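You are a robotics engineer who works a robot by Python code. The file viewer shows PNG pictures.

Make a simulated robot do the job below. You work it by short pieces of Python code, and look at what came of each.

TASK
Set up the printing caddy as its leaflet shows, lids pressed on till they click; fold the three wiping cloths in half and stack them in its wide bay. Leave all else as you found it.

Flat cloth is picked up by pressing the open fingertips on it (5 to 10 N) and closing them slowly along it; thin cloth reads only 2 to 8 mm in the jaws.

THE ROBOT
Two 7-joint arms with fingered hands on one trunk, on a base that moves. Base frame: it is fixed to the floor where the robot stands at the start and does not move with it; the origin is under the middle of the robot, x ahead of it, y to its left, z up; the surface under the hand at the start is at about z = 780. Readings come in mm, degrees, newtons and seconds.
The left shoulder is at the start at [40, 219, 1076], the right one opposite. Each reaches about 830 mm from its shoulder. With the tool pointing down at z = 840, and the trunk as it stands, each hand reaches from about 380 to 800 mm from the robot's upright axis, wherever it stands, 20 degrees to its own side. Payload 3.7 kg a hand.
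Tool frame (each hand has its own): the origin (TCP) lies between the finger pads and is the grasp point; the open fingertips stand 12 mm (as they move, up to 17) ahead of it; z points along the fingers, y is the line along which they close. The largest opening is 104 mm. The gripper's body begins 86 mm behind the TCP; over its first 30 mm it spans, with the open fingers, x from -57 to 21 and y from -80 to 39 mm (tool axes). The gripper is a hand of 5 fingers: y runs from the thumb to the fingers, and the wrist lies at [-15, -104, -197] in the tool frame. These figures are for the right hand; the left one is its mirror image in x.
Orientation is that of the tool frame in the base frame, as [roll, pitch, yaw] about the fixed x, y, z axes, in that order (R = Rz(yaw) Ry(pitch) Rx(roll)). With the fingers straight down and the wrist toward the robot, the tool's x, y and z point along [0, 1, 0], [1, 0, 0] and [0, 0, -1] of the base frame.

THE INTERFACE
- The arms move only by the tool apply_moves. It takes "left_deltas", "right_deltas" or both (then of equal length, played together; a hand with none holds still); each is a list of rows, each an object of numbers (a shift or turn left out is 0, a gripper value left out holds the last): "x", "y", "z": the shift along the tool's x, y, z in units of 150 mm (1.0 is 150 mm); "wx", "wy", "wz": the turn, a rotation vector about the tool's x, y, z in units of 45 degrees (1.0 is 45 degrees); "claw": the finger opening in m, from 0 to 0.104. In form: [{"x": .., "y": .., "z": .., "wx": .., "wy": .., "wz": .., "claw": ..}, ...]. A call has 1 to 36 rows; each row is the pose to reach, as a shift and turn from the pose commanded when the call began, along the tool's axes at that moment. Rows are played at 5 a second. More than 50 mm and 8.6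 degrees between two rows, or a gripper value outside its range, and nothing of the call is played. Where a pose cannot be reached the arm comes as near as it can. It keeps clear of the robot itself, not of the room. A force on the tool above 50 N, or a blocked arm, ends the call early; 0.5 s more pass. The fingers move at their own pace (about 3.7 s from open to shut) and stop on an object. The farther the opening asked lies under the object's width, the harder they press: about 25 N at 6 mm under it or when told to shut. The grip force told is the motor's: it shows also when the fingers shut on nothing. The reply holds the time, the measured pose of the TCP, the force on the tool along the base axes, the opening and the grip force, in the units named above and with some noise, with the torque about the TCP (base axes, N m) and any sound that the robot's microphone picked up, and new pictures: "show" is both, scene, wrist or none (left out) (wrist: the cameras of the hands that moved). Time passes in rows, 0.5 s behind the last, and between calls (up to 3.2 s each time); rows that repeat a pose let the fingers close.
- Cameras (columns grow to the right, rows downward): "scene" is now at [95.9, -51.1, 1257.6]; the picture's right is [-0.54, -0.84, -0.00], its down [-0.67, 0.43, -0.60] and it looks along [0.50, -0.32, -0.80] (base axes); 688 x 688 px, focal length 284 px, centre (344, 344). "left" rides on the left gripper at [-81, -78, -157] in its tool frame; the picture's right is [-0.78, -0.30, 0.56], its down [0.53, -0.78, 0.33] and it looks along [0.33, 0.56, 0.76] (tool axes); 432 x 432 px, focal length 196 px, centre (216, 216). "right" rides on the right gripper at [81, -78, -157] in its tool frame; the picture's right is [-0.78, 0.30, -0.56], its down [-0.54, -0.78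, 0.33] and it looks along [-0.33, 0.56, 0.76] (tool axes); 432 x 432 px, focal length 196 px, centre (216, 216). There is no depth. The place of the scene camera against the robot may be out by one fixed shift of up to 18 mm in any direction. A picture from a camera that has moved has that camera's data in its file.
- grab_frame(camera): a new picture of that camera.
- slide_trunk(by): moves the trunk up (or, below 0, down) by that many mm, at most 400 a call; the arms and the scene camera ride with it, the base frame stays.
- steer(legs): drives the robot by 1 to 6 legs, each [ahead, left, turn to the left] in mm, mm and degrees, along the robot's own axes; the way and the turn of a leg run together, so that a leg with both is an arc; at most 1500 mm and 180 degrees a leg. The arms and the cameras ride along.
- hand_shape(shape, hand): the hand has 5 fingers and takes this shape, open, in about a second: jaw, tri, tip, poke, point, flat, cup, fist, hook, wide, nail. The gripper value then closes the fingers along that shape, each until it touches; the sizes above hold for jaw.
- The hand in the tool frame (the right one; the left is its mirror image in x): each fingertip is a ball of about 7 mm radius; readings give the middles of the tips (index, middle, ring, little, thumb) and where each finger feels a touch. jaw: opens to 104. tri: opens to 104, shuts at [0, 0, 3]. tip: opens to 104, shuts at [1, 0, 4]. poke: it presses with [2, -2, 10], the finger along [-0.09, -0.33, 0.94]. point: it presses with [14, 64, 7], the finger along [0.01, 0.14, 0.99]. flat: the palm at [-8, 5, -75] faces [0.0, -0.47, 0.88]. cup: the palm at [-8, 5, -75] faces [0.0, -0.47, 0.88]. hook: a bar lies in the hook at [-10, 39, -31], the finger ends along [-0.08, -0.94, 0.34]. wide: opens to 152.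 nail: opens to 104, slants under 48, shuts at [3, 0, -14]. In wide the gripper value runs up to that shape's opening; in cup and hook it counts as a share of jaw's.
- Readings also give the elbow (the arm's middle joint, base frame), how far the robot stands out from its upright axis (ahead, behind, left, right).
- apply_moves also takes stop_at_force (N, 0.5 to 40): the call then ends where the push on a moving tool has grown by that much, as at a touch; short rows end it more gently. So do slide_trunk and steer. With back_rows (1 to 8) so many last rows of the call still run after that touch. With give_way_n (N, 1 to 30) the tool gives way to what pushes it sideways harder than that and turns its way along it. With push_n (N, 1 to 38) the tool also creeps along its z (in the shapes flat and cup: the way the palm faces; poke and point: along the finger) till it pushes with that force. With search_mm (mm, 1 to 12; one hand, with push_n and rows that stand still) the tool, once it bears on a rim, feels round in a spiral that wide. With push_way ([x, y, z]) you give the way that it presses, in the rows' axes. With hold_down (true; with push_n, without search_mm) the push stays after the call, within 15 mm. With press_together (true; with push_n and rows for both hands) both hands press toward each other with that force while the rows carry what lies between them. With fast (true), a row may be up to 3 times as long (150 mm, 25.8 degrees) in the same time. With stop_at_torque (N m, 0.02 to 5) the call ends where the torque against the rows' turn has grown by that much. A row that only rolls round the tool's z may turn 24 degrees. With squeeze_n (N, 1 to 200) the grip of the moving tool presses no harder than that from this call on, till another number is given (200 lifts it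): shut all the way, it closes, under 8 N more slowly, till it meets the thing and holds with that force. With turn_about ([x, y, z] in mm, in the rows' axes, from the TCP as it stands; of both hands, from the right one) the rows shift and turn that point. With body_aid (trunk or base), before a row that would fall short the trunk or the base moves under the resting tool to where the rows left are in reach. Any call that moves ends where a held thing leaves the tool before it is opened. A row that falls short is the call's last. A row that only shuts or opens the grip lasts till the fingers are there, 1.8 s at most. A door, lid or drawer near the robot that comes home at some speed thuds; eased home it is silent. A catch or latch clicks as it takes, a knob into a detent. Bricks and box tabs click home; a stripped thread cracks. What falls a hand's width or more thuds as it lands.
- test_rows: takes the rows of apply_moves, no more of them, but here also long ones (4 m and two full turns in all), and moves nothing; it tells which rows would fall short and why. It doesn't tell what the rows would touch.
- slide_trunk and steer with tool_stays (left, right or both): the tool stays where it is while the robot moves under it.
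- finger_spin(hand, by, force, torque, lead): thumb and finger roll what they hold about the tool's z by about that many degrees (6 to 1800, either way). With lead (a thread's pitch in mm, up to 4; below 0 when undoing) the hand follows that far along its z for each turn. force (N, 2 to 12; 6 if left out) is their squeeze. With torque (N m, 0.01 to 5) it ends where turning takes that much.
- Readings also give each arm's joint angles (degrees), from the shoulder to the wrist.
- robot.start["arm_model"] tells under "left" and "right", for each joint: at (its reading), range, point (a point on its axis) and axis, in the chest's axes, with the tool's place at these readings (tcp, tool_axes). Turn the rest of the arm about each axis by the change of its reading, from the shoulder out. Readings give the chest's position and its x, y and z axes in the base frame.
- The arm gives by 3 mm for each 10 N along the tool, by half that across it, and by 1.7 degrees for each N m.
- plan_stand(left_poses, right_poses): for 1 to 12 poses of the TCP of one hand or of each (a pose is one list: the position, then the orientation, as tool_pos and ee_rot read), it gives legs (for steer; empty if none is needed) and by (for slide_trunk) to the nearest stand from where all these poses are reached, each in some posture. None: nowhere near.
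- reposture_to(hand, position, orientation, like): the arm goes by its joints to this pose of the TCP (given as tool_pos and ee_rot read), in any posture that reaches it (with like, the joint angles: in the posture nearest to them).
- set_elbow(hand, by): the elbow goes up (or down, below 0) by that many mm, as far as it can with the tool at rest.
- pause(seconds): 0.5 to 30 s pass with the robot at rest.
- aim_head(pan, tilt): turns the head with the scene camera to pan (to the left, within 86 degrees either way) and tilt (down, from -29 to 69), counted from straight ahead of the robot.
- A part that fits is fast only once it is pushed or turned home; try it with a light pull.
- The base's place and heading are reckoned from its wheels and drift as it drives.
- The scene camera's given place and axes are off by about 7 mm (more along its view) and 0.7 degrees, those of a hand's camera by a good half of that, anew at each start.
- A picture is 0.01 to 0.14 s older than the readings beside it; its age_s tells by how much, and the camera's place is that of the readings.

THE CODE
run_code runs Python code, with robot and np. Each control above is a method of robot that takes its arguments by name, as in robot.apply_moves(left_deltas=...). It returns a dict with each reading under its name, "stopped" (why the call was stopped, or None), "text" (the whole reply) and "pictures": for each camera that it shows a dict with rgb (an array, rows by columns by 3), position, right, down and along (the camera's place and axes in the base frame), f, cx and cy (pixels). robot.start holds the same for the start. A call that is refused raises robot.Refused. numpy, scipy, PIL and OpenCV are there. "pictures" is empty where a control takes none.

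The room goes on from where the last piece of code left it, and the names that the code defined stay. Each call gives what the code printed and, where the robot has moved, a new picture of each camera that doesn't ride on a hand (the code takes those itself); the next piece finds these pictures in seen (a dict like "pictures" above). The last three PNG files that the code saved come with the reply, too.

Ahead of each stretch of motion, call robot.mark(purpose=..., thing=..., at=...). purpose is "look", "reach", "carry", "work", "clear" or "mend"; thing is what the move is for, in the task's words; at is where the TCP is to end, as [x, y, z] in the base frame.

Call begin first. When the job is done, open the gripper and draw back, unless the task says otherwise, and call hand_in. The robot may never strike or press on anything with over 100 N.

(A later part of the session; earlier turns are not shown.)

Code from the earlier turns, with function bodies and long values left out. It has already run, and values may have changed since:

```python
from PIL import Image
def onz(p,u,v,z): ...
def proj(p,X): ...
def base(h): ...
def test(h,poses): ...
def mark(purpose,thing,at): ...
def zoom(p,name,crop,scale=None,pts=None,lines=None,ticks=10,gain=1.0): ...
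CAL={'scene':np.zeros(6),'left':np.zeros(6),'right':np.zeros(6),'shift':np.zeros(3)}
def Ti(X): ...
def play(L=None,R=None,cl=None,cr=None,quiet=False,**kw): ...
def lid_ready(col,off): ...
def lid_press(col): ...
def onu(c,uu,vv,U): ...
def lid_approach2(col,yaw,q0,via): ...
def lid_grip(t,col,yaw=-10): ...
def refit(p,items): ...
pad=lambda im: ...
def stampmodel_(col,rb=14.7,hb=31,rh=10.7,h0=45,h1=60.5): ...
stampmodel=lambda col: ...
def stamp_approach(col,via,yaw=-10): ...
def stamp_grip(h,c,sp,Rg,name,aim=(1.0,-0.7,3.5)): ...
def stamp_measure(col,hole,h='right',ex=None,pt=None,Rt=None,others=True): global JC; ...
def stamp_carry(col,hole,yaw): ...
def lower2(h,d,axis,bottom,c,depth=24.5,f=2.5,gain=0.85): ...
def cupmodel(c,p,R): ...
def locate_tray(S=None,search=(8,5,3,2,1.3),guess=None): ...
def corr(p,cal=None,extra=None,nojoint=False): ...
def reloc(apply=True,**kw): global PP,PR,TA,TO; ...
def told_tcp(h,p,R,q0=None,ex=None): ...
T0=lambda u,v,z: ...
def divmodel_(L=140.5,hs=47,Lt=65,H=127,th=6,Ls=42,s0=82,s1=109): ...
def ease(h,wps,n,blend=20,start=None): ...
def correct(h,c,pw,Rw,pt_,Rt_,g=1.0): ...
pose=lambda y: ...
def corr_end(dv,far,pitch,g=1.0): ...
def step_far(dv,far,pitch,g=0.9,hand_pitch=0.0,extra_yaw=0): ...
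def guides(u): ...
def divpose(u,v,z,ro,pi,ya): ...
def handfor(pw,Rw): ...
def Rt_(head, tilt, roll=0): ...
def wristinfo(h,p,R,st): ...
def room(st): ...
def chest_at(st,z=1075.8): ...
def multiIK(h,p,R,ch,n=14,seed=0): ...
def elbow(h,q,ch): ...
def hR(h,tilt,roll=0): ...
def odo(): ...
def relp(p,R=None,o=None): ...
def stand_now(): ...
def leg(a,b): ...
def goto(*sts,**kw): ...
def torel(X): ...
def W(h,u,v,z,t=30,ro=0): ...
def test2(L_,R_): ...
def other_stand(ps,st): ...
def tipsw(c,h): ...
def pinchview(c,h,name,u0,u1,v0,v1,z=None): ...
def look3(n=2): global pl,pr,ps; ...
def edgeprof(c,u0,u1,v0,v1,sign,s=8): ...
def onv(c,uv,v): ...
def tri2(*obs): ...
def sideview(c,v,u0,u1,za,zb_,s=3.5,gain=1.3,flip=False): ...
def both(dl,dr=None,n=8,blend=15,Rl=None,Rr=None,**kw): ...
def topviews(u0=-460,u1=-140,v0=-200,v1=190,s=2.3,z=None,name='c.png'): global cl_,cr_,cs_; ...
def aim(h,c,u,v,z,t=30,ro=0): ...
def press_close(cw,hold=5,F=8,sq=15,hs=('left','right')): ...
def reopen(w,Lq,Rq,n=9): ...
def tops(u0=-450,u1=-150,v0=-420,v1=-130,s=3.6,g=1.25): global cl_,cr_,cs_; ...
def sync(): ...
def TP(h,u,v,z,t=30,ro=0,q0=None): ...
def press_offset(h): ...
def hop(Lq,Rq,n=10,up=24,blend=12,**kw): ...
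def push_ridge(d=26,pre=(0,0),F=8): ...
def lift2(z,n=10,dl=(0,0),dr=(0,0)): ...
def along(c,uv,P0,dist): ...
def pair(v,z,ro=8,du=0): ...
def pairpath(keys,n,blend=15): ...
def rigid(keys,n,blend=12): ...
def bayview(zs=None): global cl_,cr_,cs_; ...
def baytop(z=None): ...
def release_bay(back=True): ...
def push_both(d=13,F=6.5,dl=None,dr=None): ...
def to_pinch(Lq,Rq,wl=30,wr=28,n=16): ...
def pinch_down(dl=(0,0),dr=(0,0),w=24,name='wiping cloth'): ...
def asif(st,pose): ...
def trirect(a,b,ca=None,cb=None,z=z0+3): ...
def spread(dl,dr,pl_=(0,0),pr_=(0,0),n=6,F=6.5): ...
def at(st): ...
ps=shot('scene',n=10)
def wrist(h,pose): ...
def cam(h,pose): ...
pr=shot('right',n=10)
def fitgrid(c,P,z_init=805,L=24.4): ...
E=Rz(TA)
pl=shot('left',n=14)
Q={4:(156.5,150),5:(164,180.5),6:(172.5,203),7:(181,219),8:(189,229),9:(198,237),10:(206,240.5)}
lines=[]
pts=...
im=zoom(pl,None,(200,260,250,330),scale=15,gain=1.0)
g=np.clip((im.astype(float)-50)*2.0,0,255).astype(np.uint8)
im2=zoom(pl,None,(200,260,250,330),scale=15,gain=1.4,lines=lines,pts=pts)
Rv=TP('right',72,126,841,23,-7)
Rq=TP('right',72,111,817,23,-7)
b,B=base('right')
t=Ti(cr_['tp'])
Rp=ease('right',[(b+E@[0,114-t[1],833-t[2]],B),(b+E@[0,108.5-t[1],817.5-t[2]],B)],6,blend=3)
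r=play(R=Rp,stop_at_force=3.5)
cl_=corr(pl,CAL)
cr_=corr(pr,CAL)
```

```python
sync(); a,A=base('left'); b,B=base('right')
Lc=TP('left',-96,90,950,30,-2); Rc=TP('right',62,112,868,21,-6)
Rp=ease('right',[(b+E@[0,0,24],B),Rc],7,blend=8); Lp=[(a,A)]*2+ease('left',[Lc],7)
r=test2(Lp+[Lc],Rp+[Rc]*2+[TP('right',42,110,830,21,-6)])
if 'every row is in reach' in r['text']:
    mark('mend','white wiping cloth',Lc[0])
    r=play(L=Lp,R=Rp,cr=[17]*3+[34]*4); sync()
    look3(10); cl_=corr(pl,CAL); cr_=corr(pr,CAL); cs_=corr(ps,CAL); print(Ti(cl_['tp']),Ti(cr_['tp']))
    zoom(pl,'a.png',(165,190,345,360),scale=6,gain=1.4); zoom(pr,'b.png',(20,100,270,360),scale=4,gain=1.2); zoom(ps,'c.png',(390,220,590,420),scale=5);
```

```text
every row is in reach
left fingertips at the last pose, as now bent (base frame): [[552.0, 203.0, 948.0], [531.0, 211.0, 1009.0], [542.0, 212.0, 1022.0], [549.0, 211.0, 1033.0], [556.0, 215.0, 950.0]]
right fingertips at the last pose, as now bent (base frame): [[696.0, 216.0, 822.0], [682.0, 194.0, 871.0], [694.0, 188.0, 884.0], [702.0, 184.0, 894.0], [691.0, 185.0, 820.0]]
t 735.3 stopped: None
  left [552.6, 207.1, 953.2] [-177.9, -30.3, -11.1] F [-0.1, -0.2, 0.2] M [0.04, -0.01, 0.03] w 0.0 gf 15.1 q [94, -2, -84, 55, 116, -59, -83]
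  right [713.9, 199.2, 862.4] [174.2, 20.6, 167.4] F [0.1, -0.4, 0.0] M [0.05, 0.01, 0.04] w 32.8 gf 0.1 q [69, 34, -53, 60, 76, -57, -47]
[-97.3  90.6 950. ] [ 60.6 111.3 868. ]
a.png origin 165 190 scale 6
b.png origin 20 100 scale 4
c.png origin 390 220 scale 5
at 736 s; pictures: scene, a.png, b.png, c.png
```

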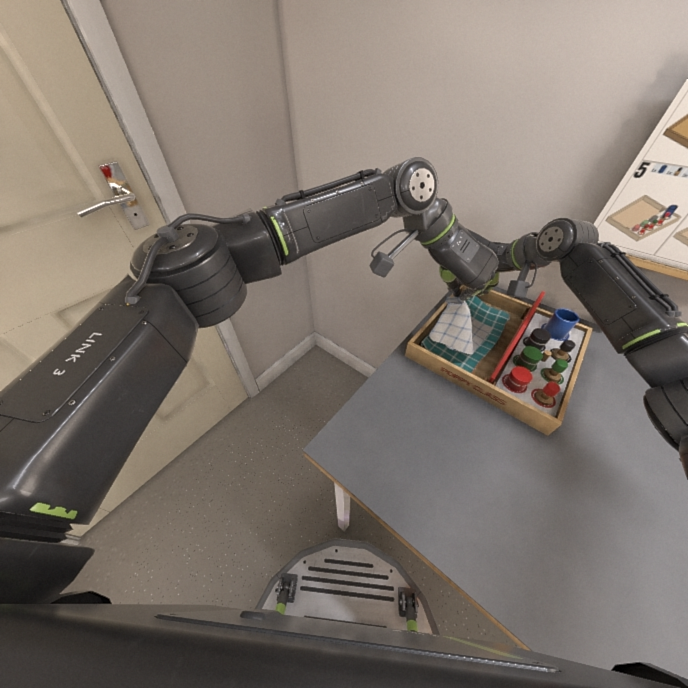

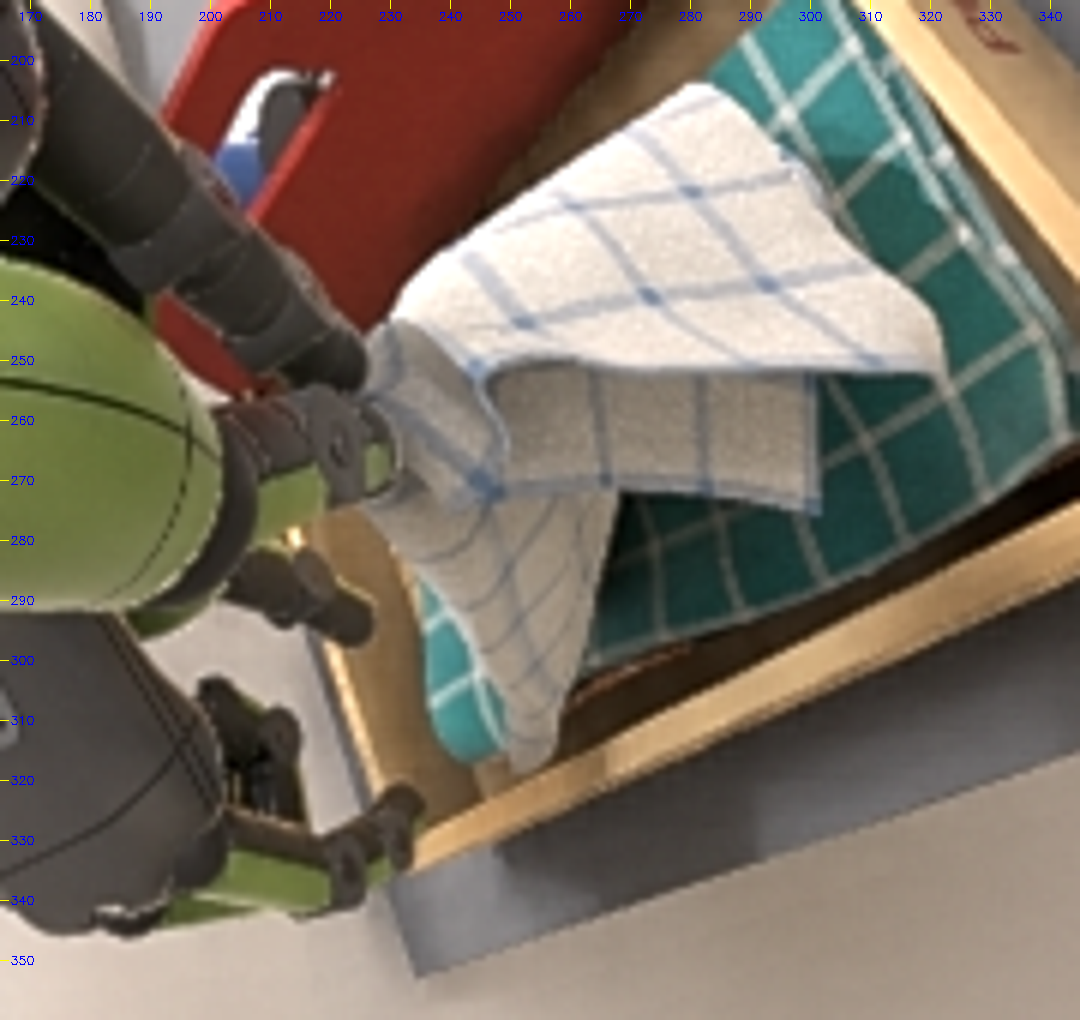

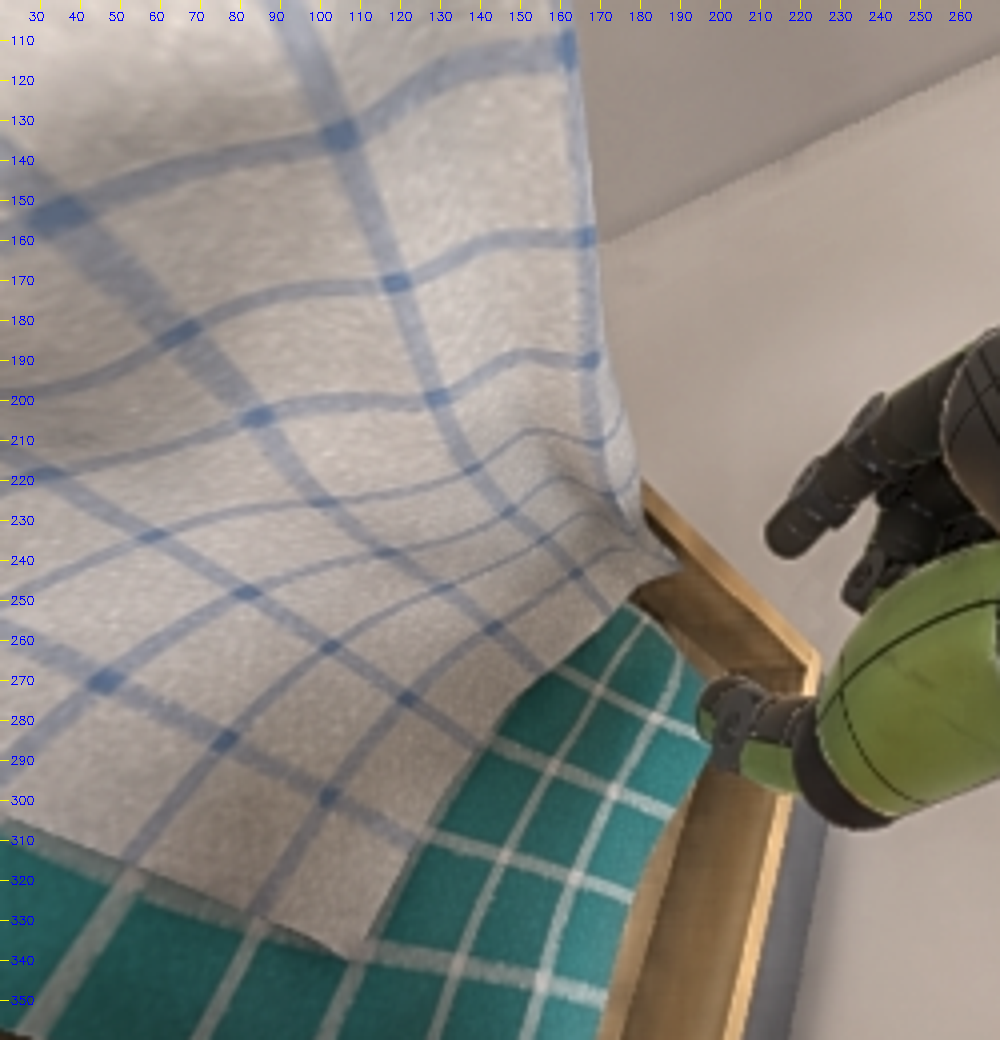

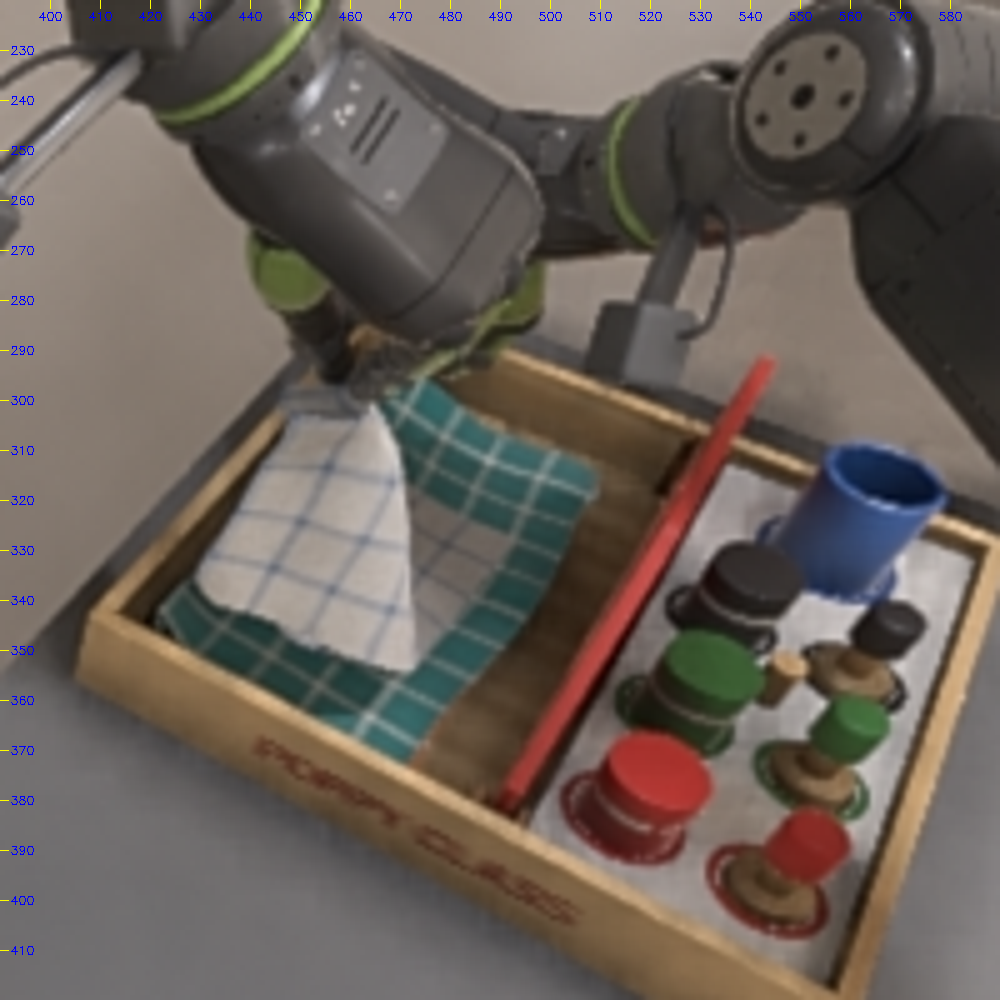

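```python
Q={4:(166.5,159),5:(167.5,190),6:(170,211),7:(172,223),8:(175,231),9:(178,237),10:(190,242)}
lines=[];pts=[]
for r_,uv in Q.items():
    ln=[proj(cl_,onz(cr_,*uv,z)) for z in (900,880,860,840,820,800)]; lines.append(ln); pts+=ln
    print(r_,[np.round(Ti(onz(cr_,*uv,z))) for z in (880,860,840,820)])
im=zoom(pl,None,(220,265,275,330),scale=14,gain=1.0); g=np.clip((im.astype(float)-40)*2.2,0,255).astype(np.uint8)
im2=zoom(pl,None,(220,265,275,330),scale=14,gain=1.4,lines=lines,pts=pts)
Image.fromarray(np.hstack([g,im2])).save('a.png')
im=zoom(pr,None,(130,170,215,270),scale=10,gain=1.0); Image.fromarray(np.clip((im.astype(float)-60)*2.0,0,255).astype(np.uint8)).save('b.png')
print(tri2((cr_,(190,242)),(cl_,(251,319))))
```

```text
4 [array([-34., 132., 880.]), array([-26., 155., 860.]), array([-18., 177., 840.]), array([-10., 200., 820.])]
5 [array([-21., 112., 880.]), array([-10., 130., 860.]), array([  0., 149., 840.]), array([ 11., 167., 820.])]
6 [array([-12., 100., 880.]), array([  1., 116., 860.]), array([ 13., 132., 840.]), array([ 26., 148., 820.])]
7 [array([ -6.,  94., 880.]), array([  8., 108., 860.]), array([ 21., 123., 840.]), array([ 35., 138., 820.])]
8 [array([ -1.,  90., 880.]), array([ 14., 104., 860.]), array([ 28., 118., 840.]), array([ 43., 133., 820.])]
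9 [array([  3.,  88., 880.]), array([ 19., 102., 860.]), array([ 34., 116., 840.]), array([ 50., 129., 820.])]
10 [array([ 16.,  92., 880.]), array([ 34., 106., 860.]), array([ 52., 121., 840.]), array([ 70., 135., 820.])]
(array([ 72.7, 137.7, 818.5]), [np.float64(1.2), np.float64(0.9)])
at 736 s; pictures: a.png, b.png
```

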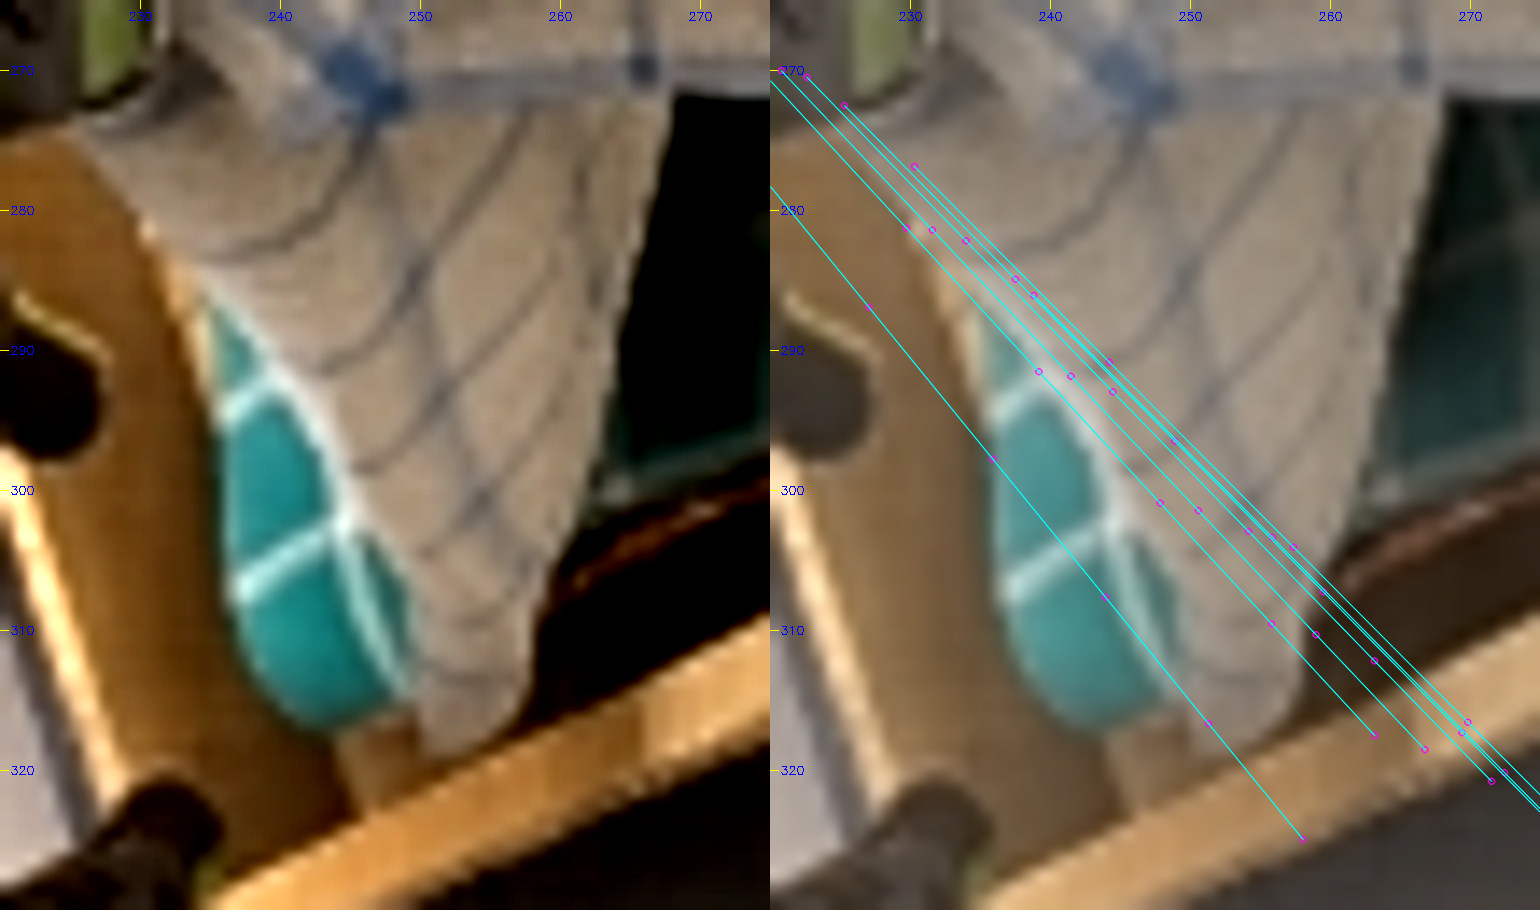

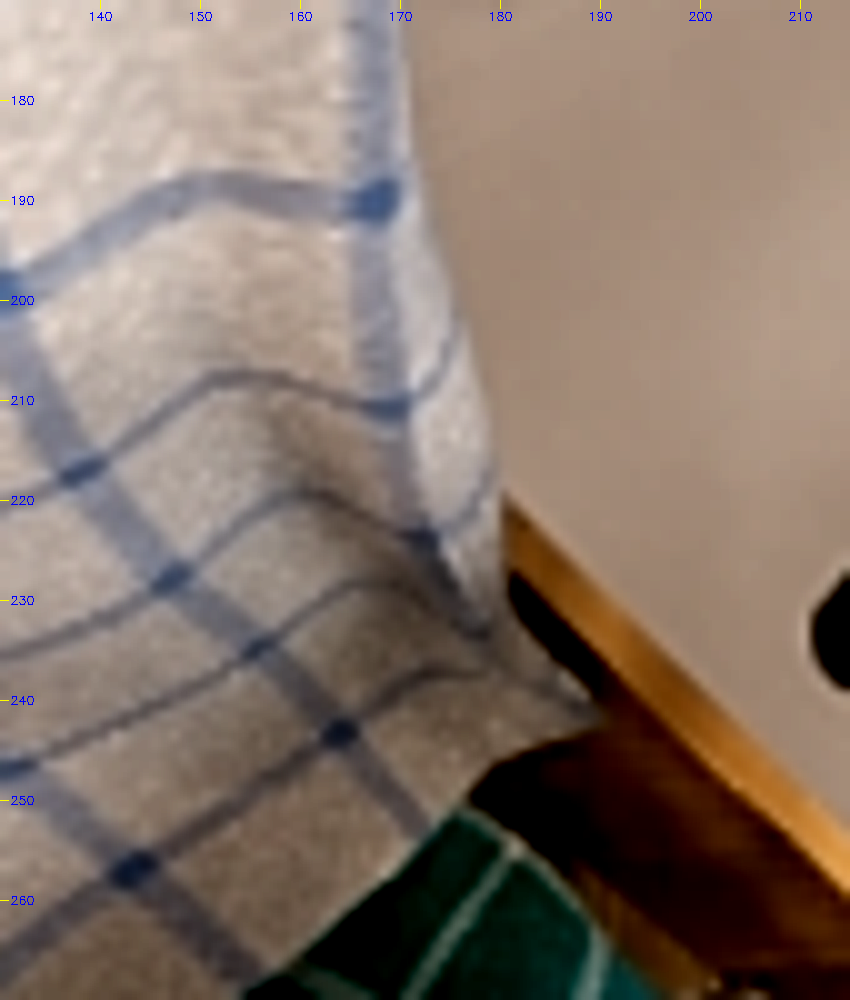

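```python
sync()
Ld=TP('left',-89,96,962,30,-2)
R1=TP('right',22,119,866,21,-6); R2=TP('right',15,119,841,21,-6); R3=TP('right',19,109,838,21,-5); R4=TP('right',30,100,831,21,-4)
Rp=ease('right',[R1,R2,R3,R4],13,blend=5); Lp=ease('left',[Ld],4)
r=test2(Lp,Rp)
print(np.round([Ti(p) for p,_ in Rp]).T)
if 'every row is in reach' in r['text']:
    mark('mend','white wiping cloth',R4[0])
    r=play(L=Lp,R=Rp,cr=[34]*10+[24]*3,stop_at_force=3.5); sync()
    look3(8); cl_=corr(pl,CAL); cr_=corr(pr,CAL); cs_=corr(ps,CAL); print(Ti(cl_['tp']),Ti(cr_['tp']))
    zoom(pl,'a.png',(190,240,300,350),scale=9,gain=1.6); zoom(pr,'b.png',(100,150,270,330),scale=5.5,gain=1.3); zoom(ps,'c.png',(390,220,590,420),scale=5);
```

```text
every row is in reach
left fingertips at the last pose, as now bent (base frame): [[561.0, 207.0, 960.0], [539.0, 215.0, 1020.0], [550.0, 215.0, 1033.0], [558.0, 215.0, 1045.0], [565.0, 219.0, 961.0]]
right fingertips at the last pose, as now bent (base frame): [[685.0, 217.0, 824.0], [669.0, 189.0, 873.0], [681.0, 182.0, 886.0], [689.0, 179.0, 896.0], [676.0, 169.0, 822.0]]
[[ 61.  56.  48.  40.  32.  24.  21.  18.  18.  21.  26.  29.  31.]
 [110. 111. 113. 114. 116. 117. 117. 117. 115. 108. 103. 100.  98.]
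 [862. 862. 862. 862. 861. 859. 851. 843. 836. 833. 830. 827. 826.]]
t 740.6 stopped: None
  left [561.1, 210.6, 964.7] [-177.9, -30.2, -11.7] F [-0.5, 0.0, -0.2] M [0.0, -0.07, 0.06] w 0.0 gf 15.1 q [94, -4, -82, 49, 116, -62, -86]
  right [679.6, 194.3, 826.4] [176.0, 20.7, 168.1] F [-0.2, -0.4, 0.2] M [0.03, -0.02, 0.02] w 21.8 gf 0.0 q [64, 39, -56, 71, 72, -54, -40]
[-89.6  95.9 961.6] [ 27.7 100.3 831.7]
a.png origin 190 240 scale 9
b.png origin 100 150 scale 5.5
c.png origin 390 220 scale 5
at 741 s; pictures: scene, a.png, b.png, c.png
```

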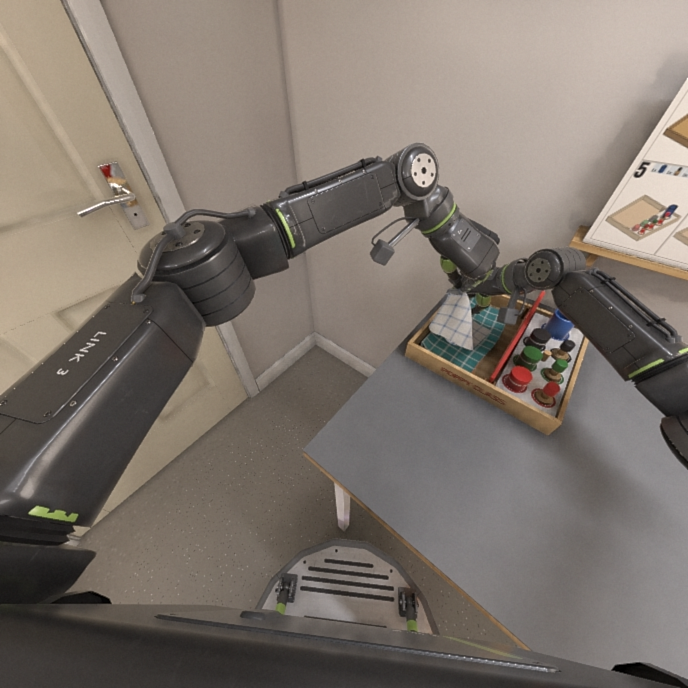

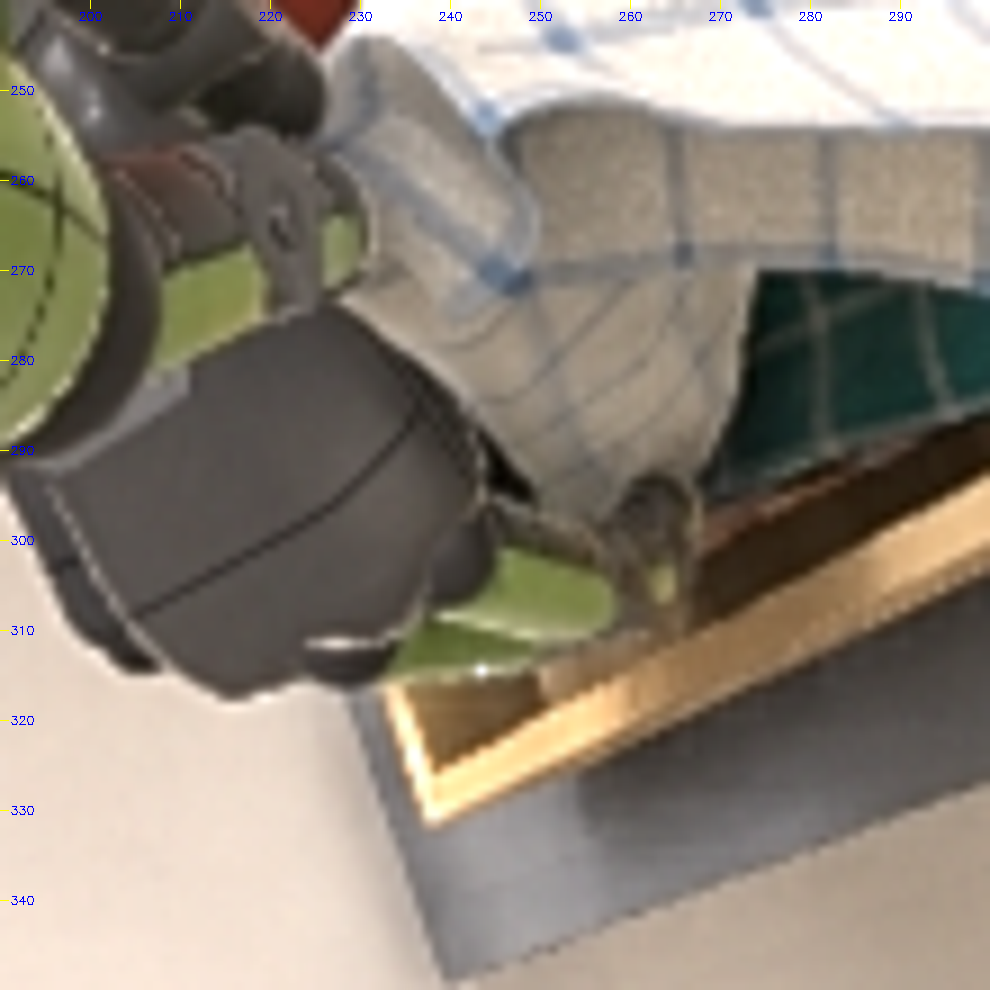

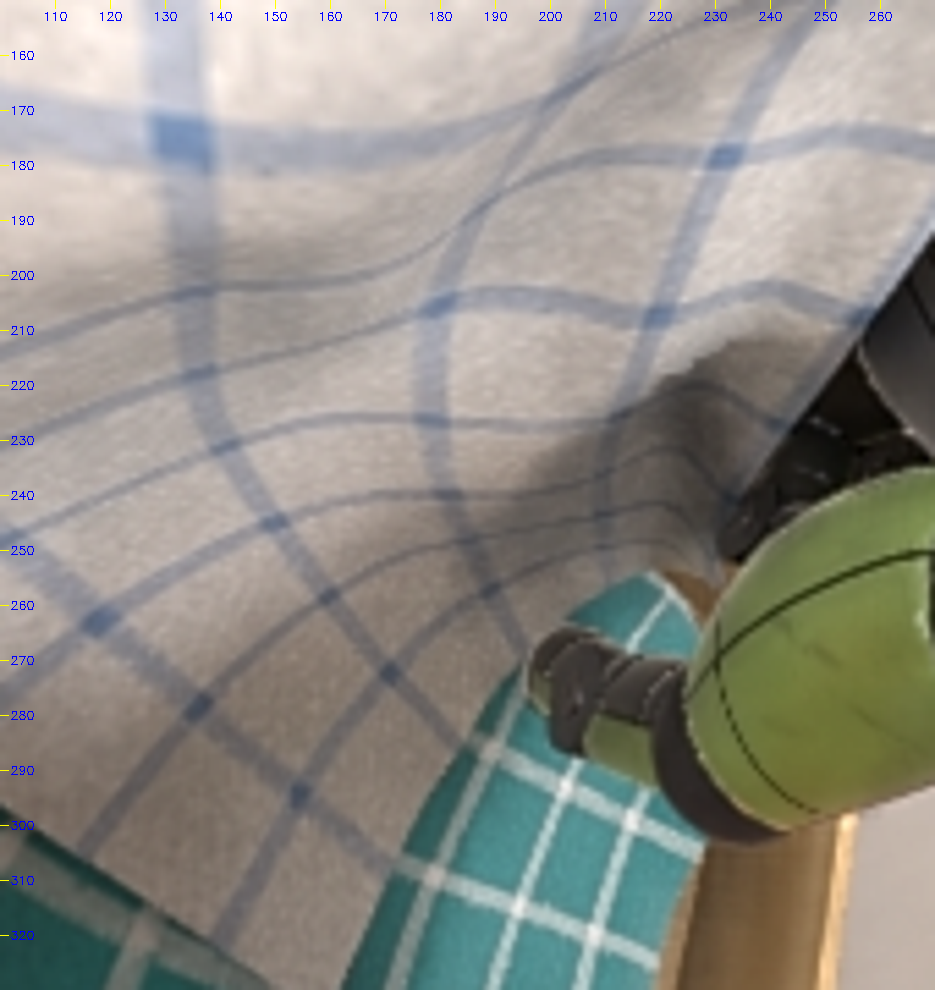

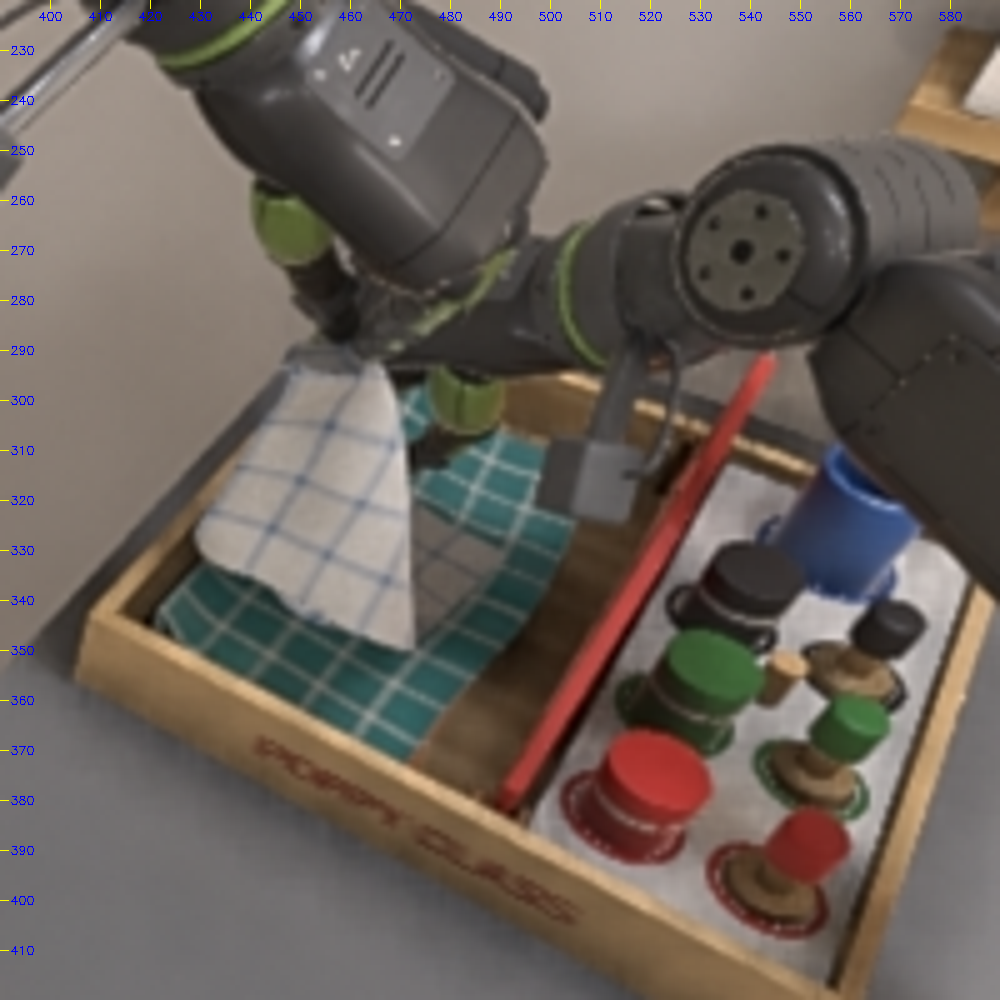

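```python
sync(); b,B=base('right')
Rq=(b+E@[7,1,-2],B); mark('mend','white wiping cloth',Rq[0])
r=play(R=[(b+E@[3.5,0.5,-1],B),Rq,Rq,Rq],cr=[18,12,0,0],squeeze_n=15); sync()
look3(8); cl_=corr(pl,CAL); cr_=corr(pr,CAL); cs_=corr(ps,CAL); print(Ti(cl_['tp']),Ti(cr_['tp']))
zoom(pl,'a.png',(190,240,300,350),scale=9,gain=1.6); zoom(pr,'b.png',(100,150,270,330),scale=5.5,gain=1.5);
```

```text
t 742.5 stopped: None
  right [686.8, 193.8, 824.3] [176.0, 20.7, 168.1] F [-0.3, -0.5, 0.3] M [0.05, -0.03, 0.03] w 0.0 gf 12.9 q [64, 38, -56, 68, 73, -54, -42]
  > right_mean force: [-0.2, -0.51, 0.22]
[-89.6  95.7 961.6] [ 34.9 100.9 829.6]
a.png origin 190 240 scale 9
b.png origin 100 150 scale 5.5
at 743 s; pictures: scene, a.png, b.png
```

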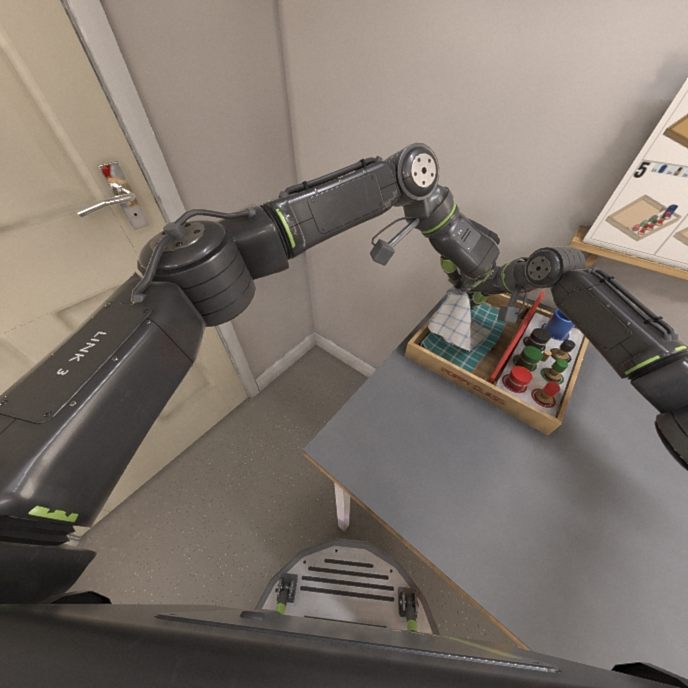

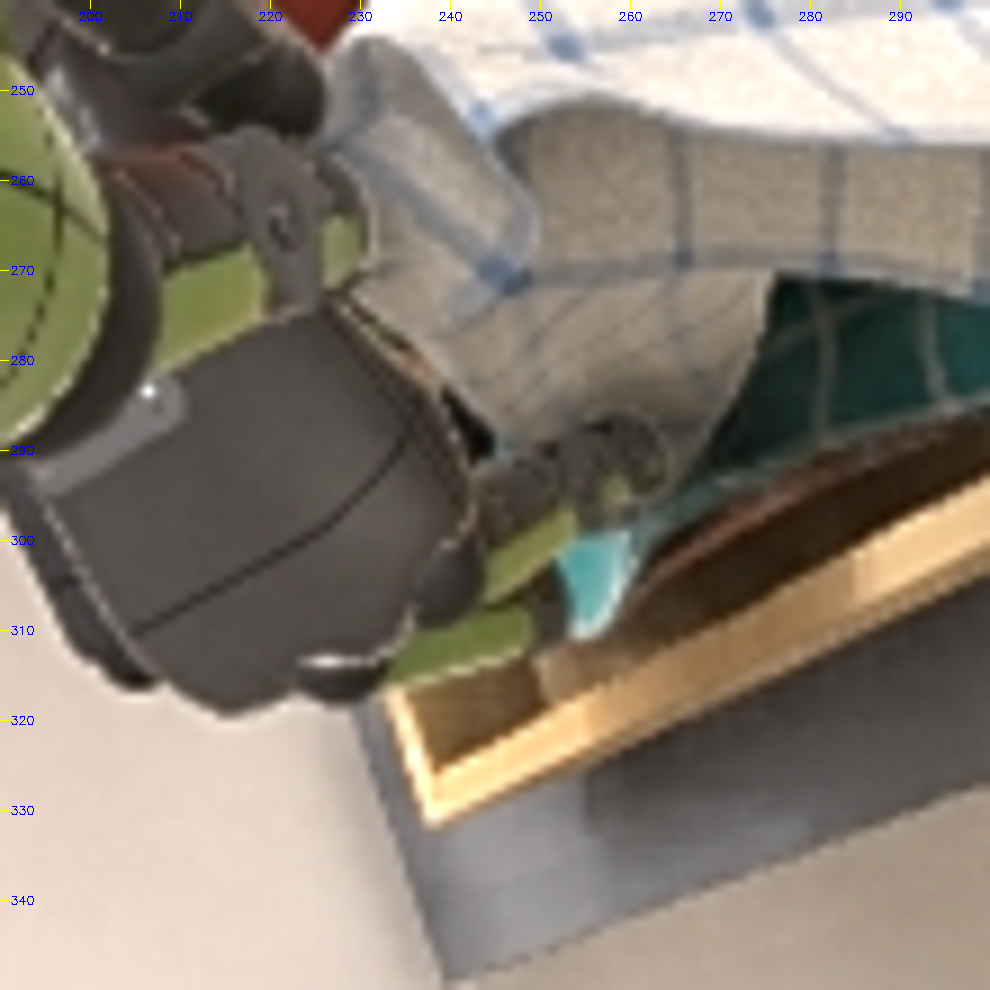

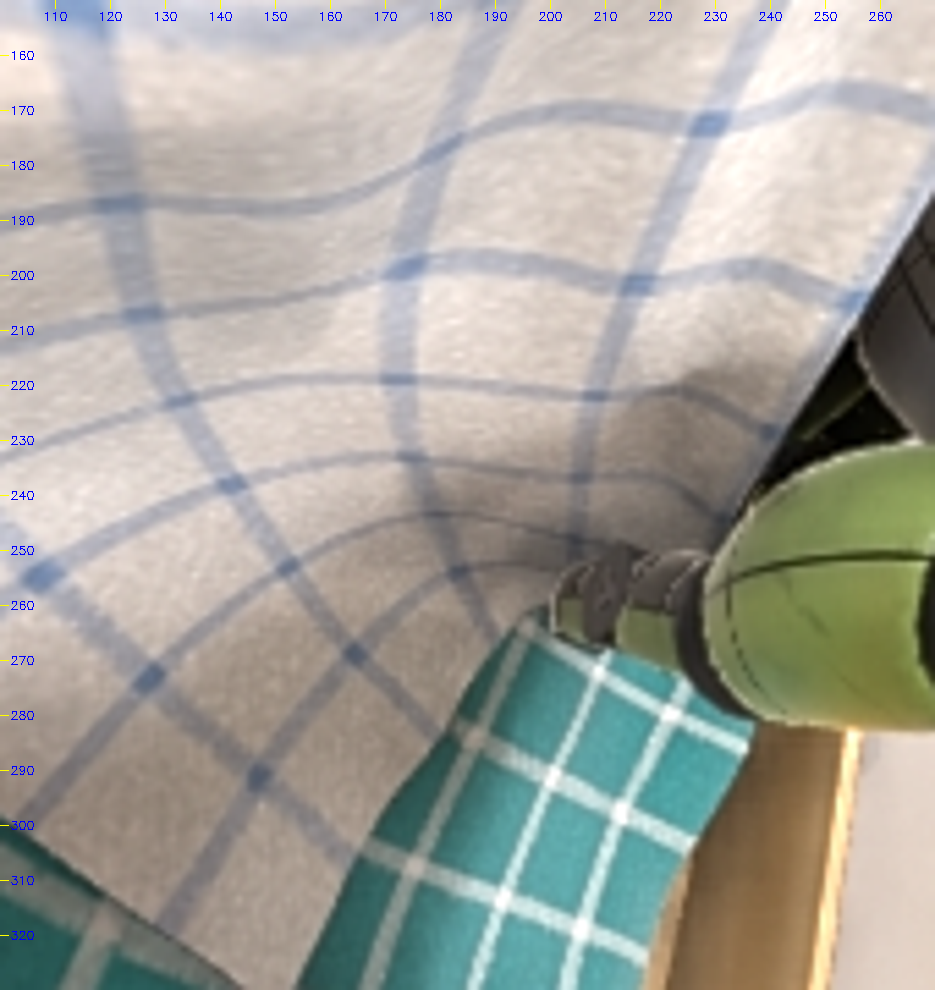

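```python
sync(); b,B=base('right')
d=E@np.array([7,1,10.]); mark('mend','white wiping cloth',b+d)
r=play(R=[(b,B),(b+d*0.35,B),(b+d*0.75,B),(b+d,B),(b+d,B),(b+d,B)],cr=[13,13,13,13,0,0],squeeze_n=15); sync()
look3(8); cl_=corr(pl,CAL); cr_=corr(pr,CAL); cs_=corr(ps,CAL); print(Ti(cl_['tp']),Ti(cr_['tp']))
zoom(pl,'a.png',(190,240,300,350),scale=9,gain=1.6); zoom(pr,'b.png',(100,150,270,330),scale=5.5,gain=1.5);
```

```text
t 746.9 stopped: None
  right [693.9, 193.7, 834.4] [176.0, 20.7, 168.1] F [-0.3, -0.3, 0.1] M [0.05, -0.03, 0.02] w 0.0 gf 15.2 q [66, 37, -56, 66, 74, -55, -43]
  > right_mean force: [-0.28, -0.38, 0.22]
[-89.6  95.7 961.6] [ 42.  102.1 839.8]
a.png origin 190 240 scale 9
b.png origin 100 150 scale 5.5
at 747 s; pictures: scene, a.png, b.png
```

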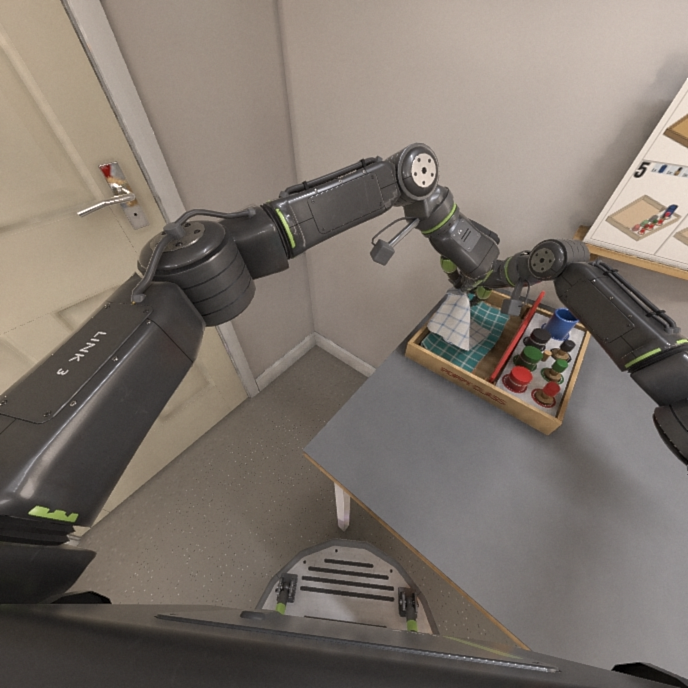

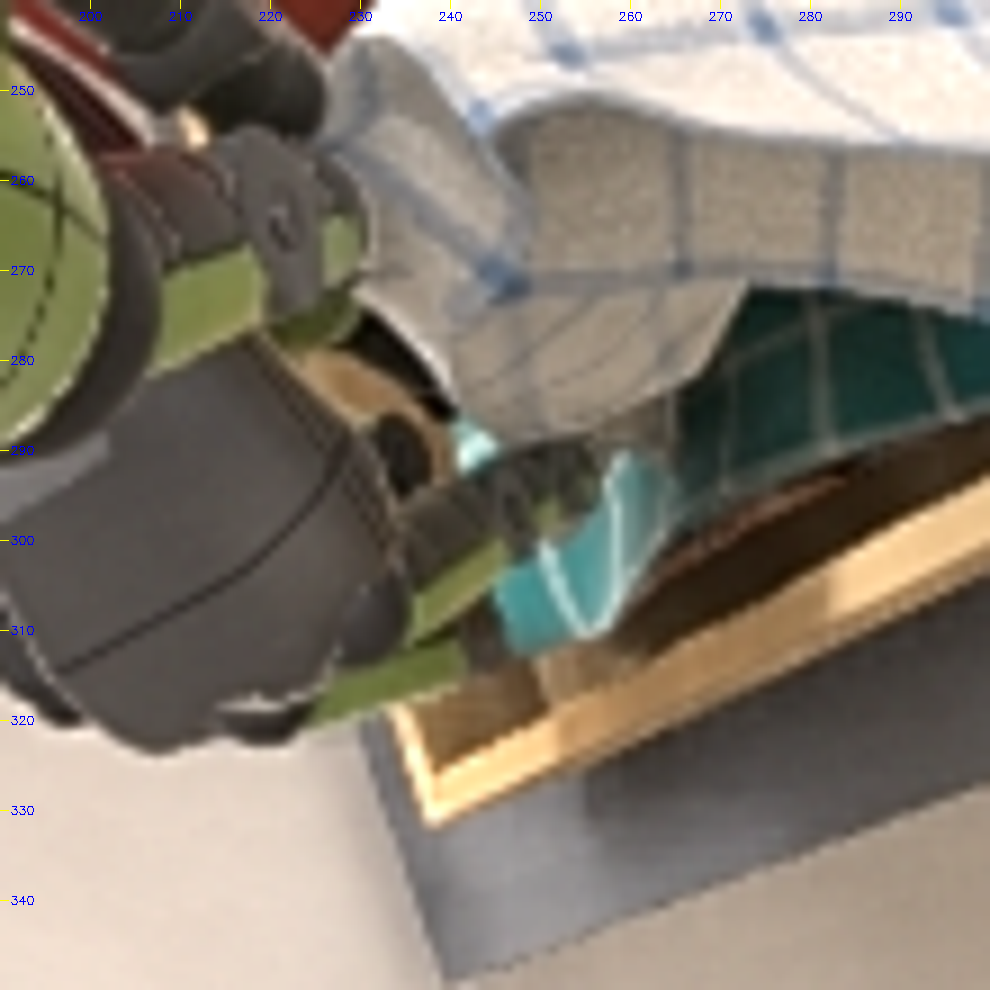

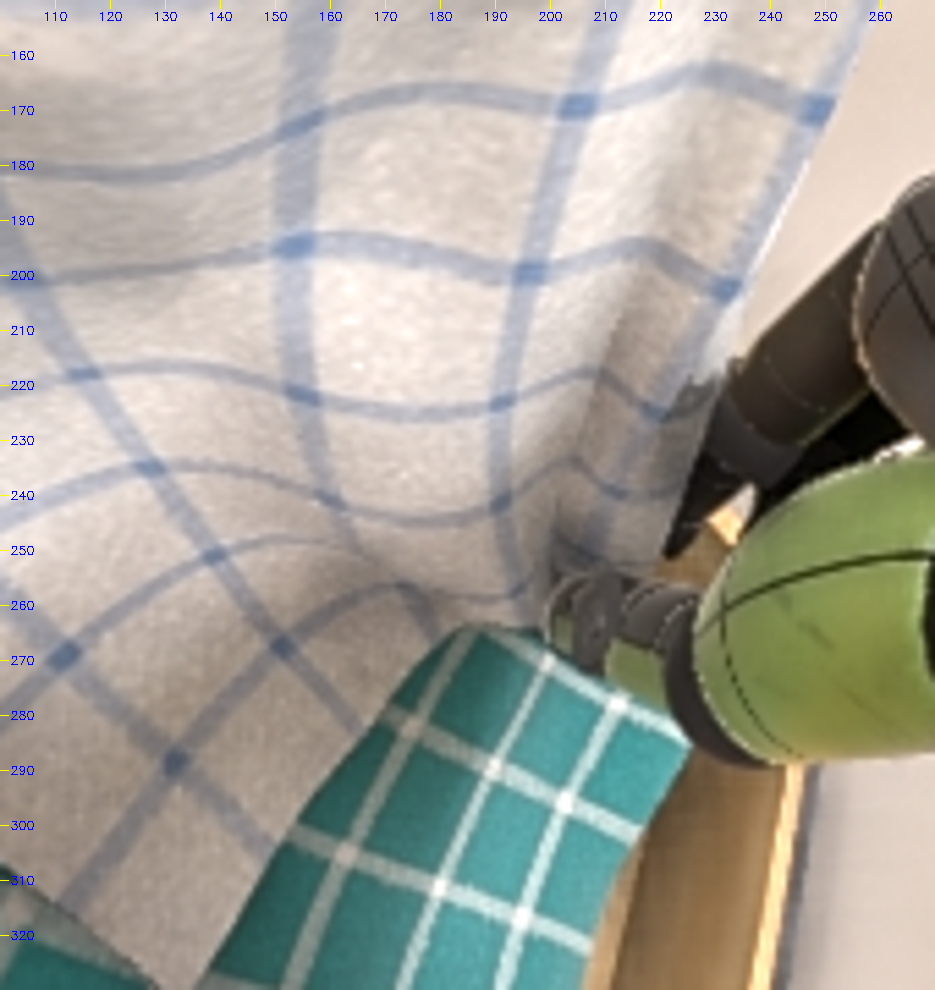

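```python
sync(); a0=Ti(cl_['tp']); b0=Ti(cr_['tp']); Lc=np.linalg.norm(a0-b0); print(Lc)
n=10; t=np.arange(1,n+1)/n; v=np.clip(np.minimum(t-0.5/n,1-t+0.5/n)/0.25,0,1)*0.75+0.25; S_=np.cumsum(v)/v.sum()
ang0=np.arctan2(b0[2]-a0[2],b0[0]-a0[0]); Lp=[];Rp=[]
for x in S_:
    a=a0+(np.array([-102,48,958])-a0)*x; an=ang0*(1-x); D=Lc-3*x
    b=a+np.array([D*np.cos(an),(b0[1]-a0[1])*max(0,1-3*x),D*np.sin(an)])
    Lp.append(TP('left',*a,30,-2+2*x)); Rp.append(TP('right',*b,21+9*x,-4+4*x))
print(np.round([np.r_[Ti(p),Ti(q)] for (p,_),(q,_) in zip(Lp,Rp)]))
r=test2(Lp,Rp)
if 'every row is in reach' in r['text']:
    mark('mend','white wiping cloth',Rp[-1][0])
    r=play(L=Lp,R=Rp); sync()
    look3(8); cl_=corr(pl,CAL); cr_=corr(pr,CAL); cs_=corr(ps,CAL); print(Ti(cl_['tp']),Ti(cr_['tp']))
    zoom(pl,'a.png',(150,170,380,370),scale=4.8,gain=1.5); zoom(pr,'b.png',(0,30,270,340),scale=3.5,gain=1.2); zoom(ps,'c.png',(390,220,590,420),scale=5);
```

```text
179.49118487406187
[[ -90.   92.  964.   47.   97.  839.]
 [ -91.   88.  964.   53.   91.  848.]
 [ -93.   82.  963.   61.   83.  861.]
 [ -94.   76.  963.   67.   76.  875.]
 [ -96.   71.  962.   72.   70.  890.]
 [ -97.   65.  962.   75.   64.  905.]
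 [ -99.   59.  962.   77.   58.  920.]
 [-100.   53.  961.   78.   53.  936.]
 [-101.   49.  961.   77.   49.  947.]
 [-102.   47.  961.   77.   46.  953.]]
every row is in reach
left fingertips at the last pose, as now bent (base frame): [[540.0, 162.0, 956.0], [519.0, 172.0, 1016.0], [530.0, 173.0, 1029.0], [537.0, 173.0, 1040.0], [544.0, 175.0, 957.0]]
right fingertips at the last pose, as now bent (base frame): [[716.0, 138.0, 949.0], [695.0, 135.0, 1006.0], [705.0, 130.0, 1020.0], [712.0, 127.0, 1030.0], [715.0, 125.0, 950.0]]
t 749.3 stopped: None
  left [540.3, 166.8, 960.2] [-179.5, -30.4, -10.3] F [0.1, -0.1, 0.0] M [0.02, -0.03, 0.04] w 0.0 gf 15.6 q [95, -4, -85, 58, 115, -56, -78]
  right [715.3, 134.1, 953.8] [-179.3, 29.5, 169.2] F [-0.3, -0.3, -0.1] M [0.04, -0.01, 0.04] w 0.0 gf 14.6 q [76, 43, -54, 71, 71, -66, -44]
[-102.6   49.   957.1] [ 73.   46.8 958.4]
a.png origin 150 170 scale 4.8
b.png origin 0 30 scale 3.5
c.png origin 390 220 scale 5
at 750 s; pictures: scene, a.png, b.png, c.png
```

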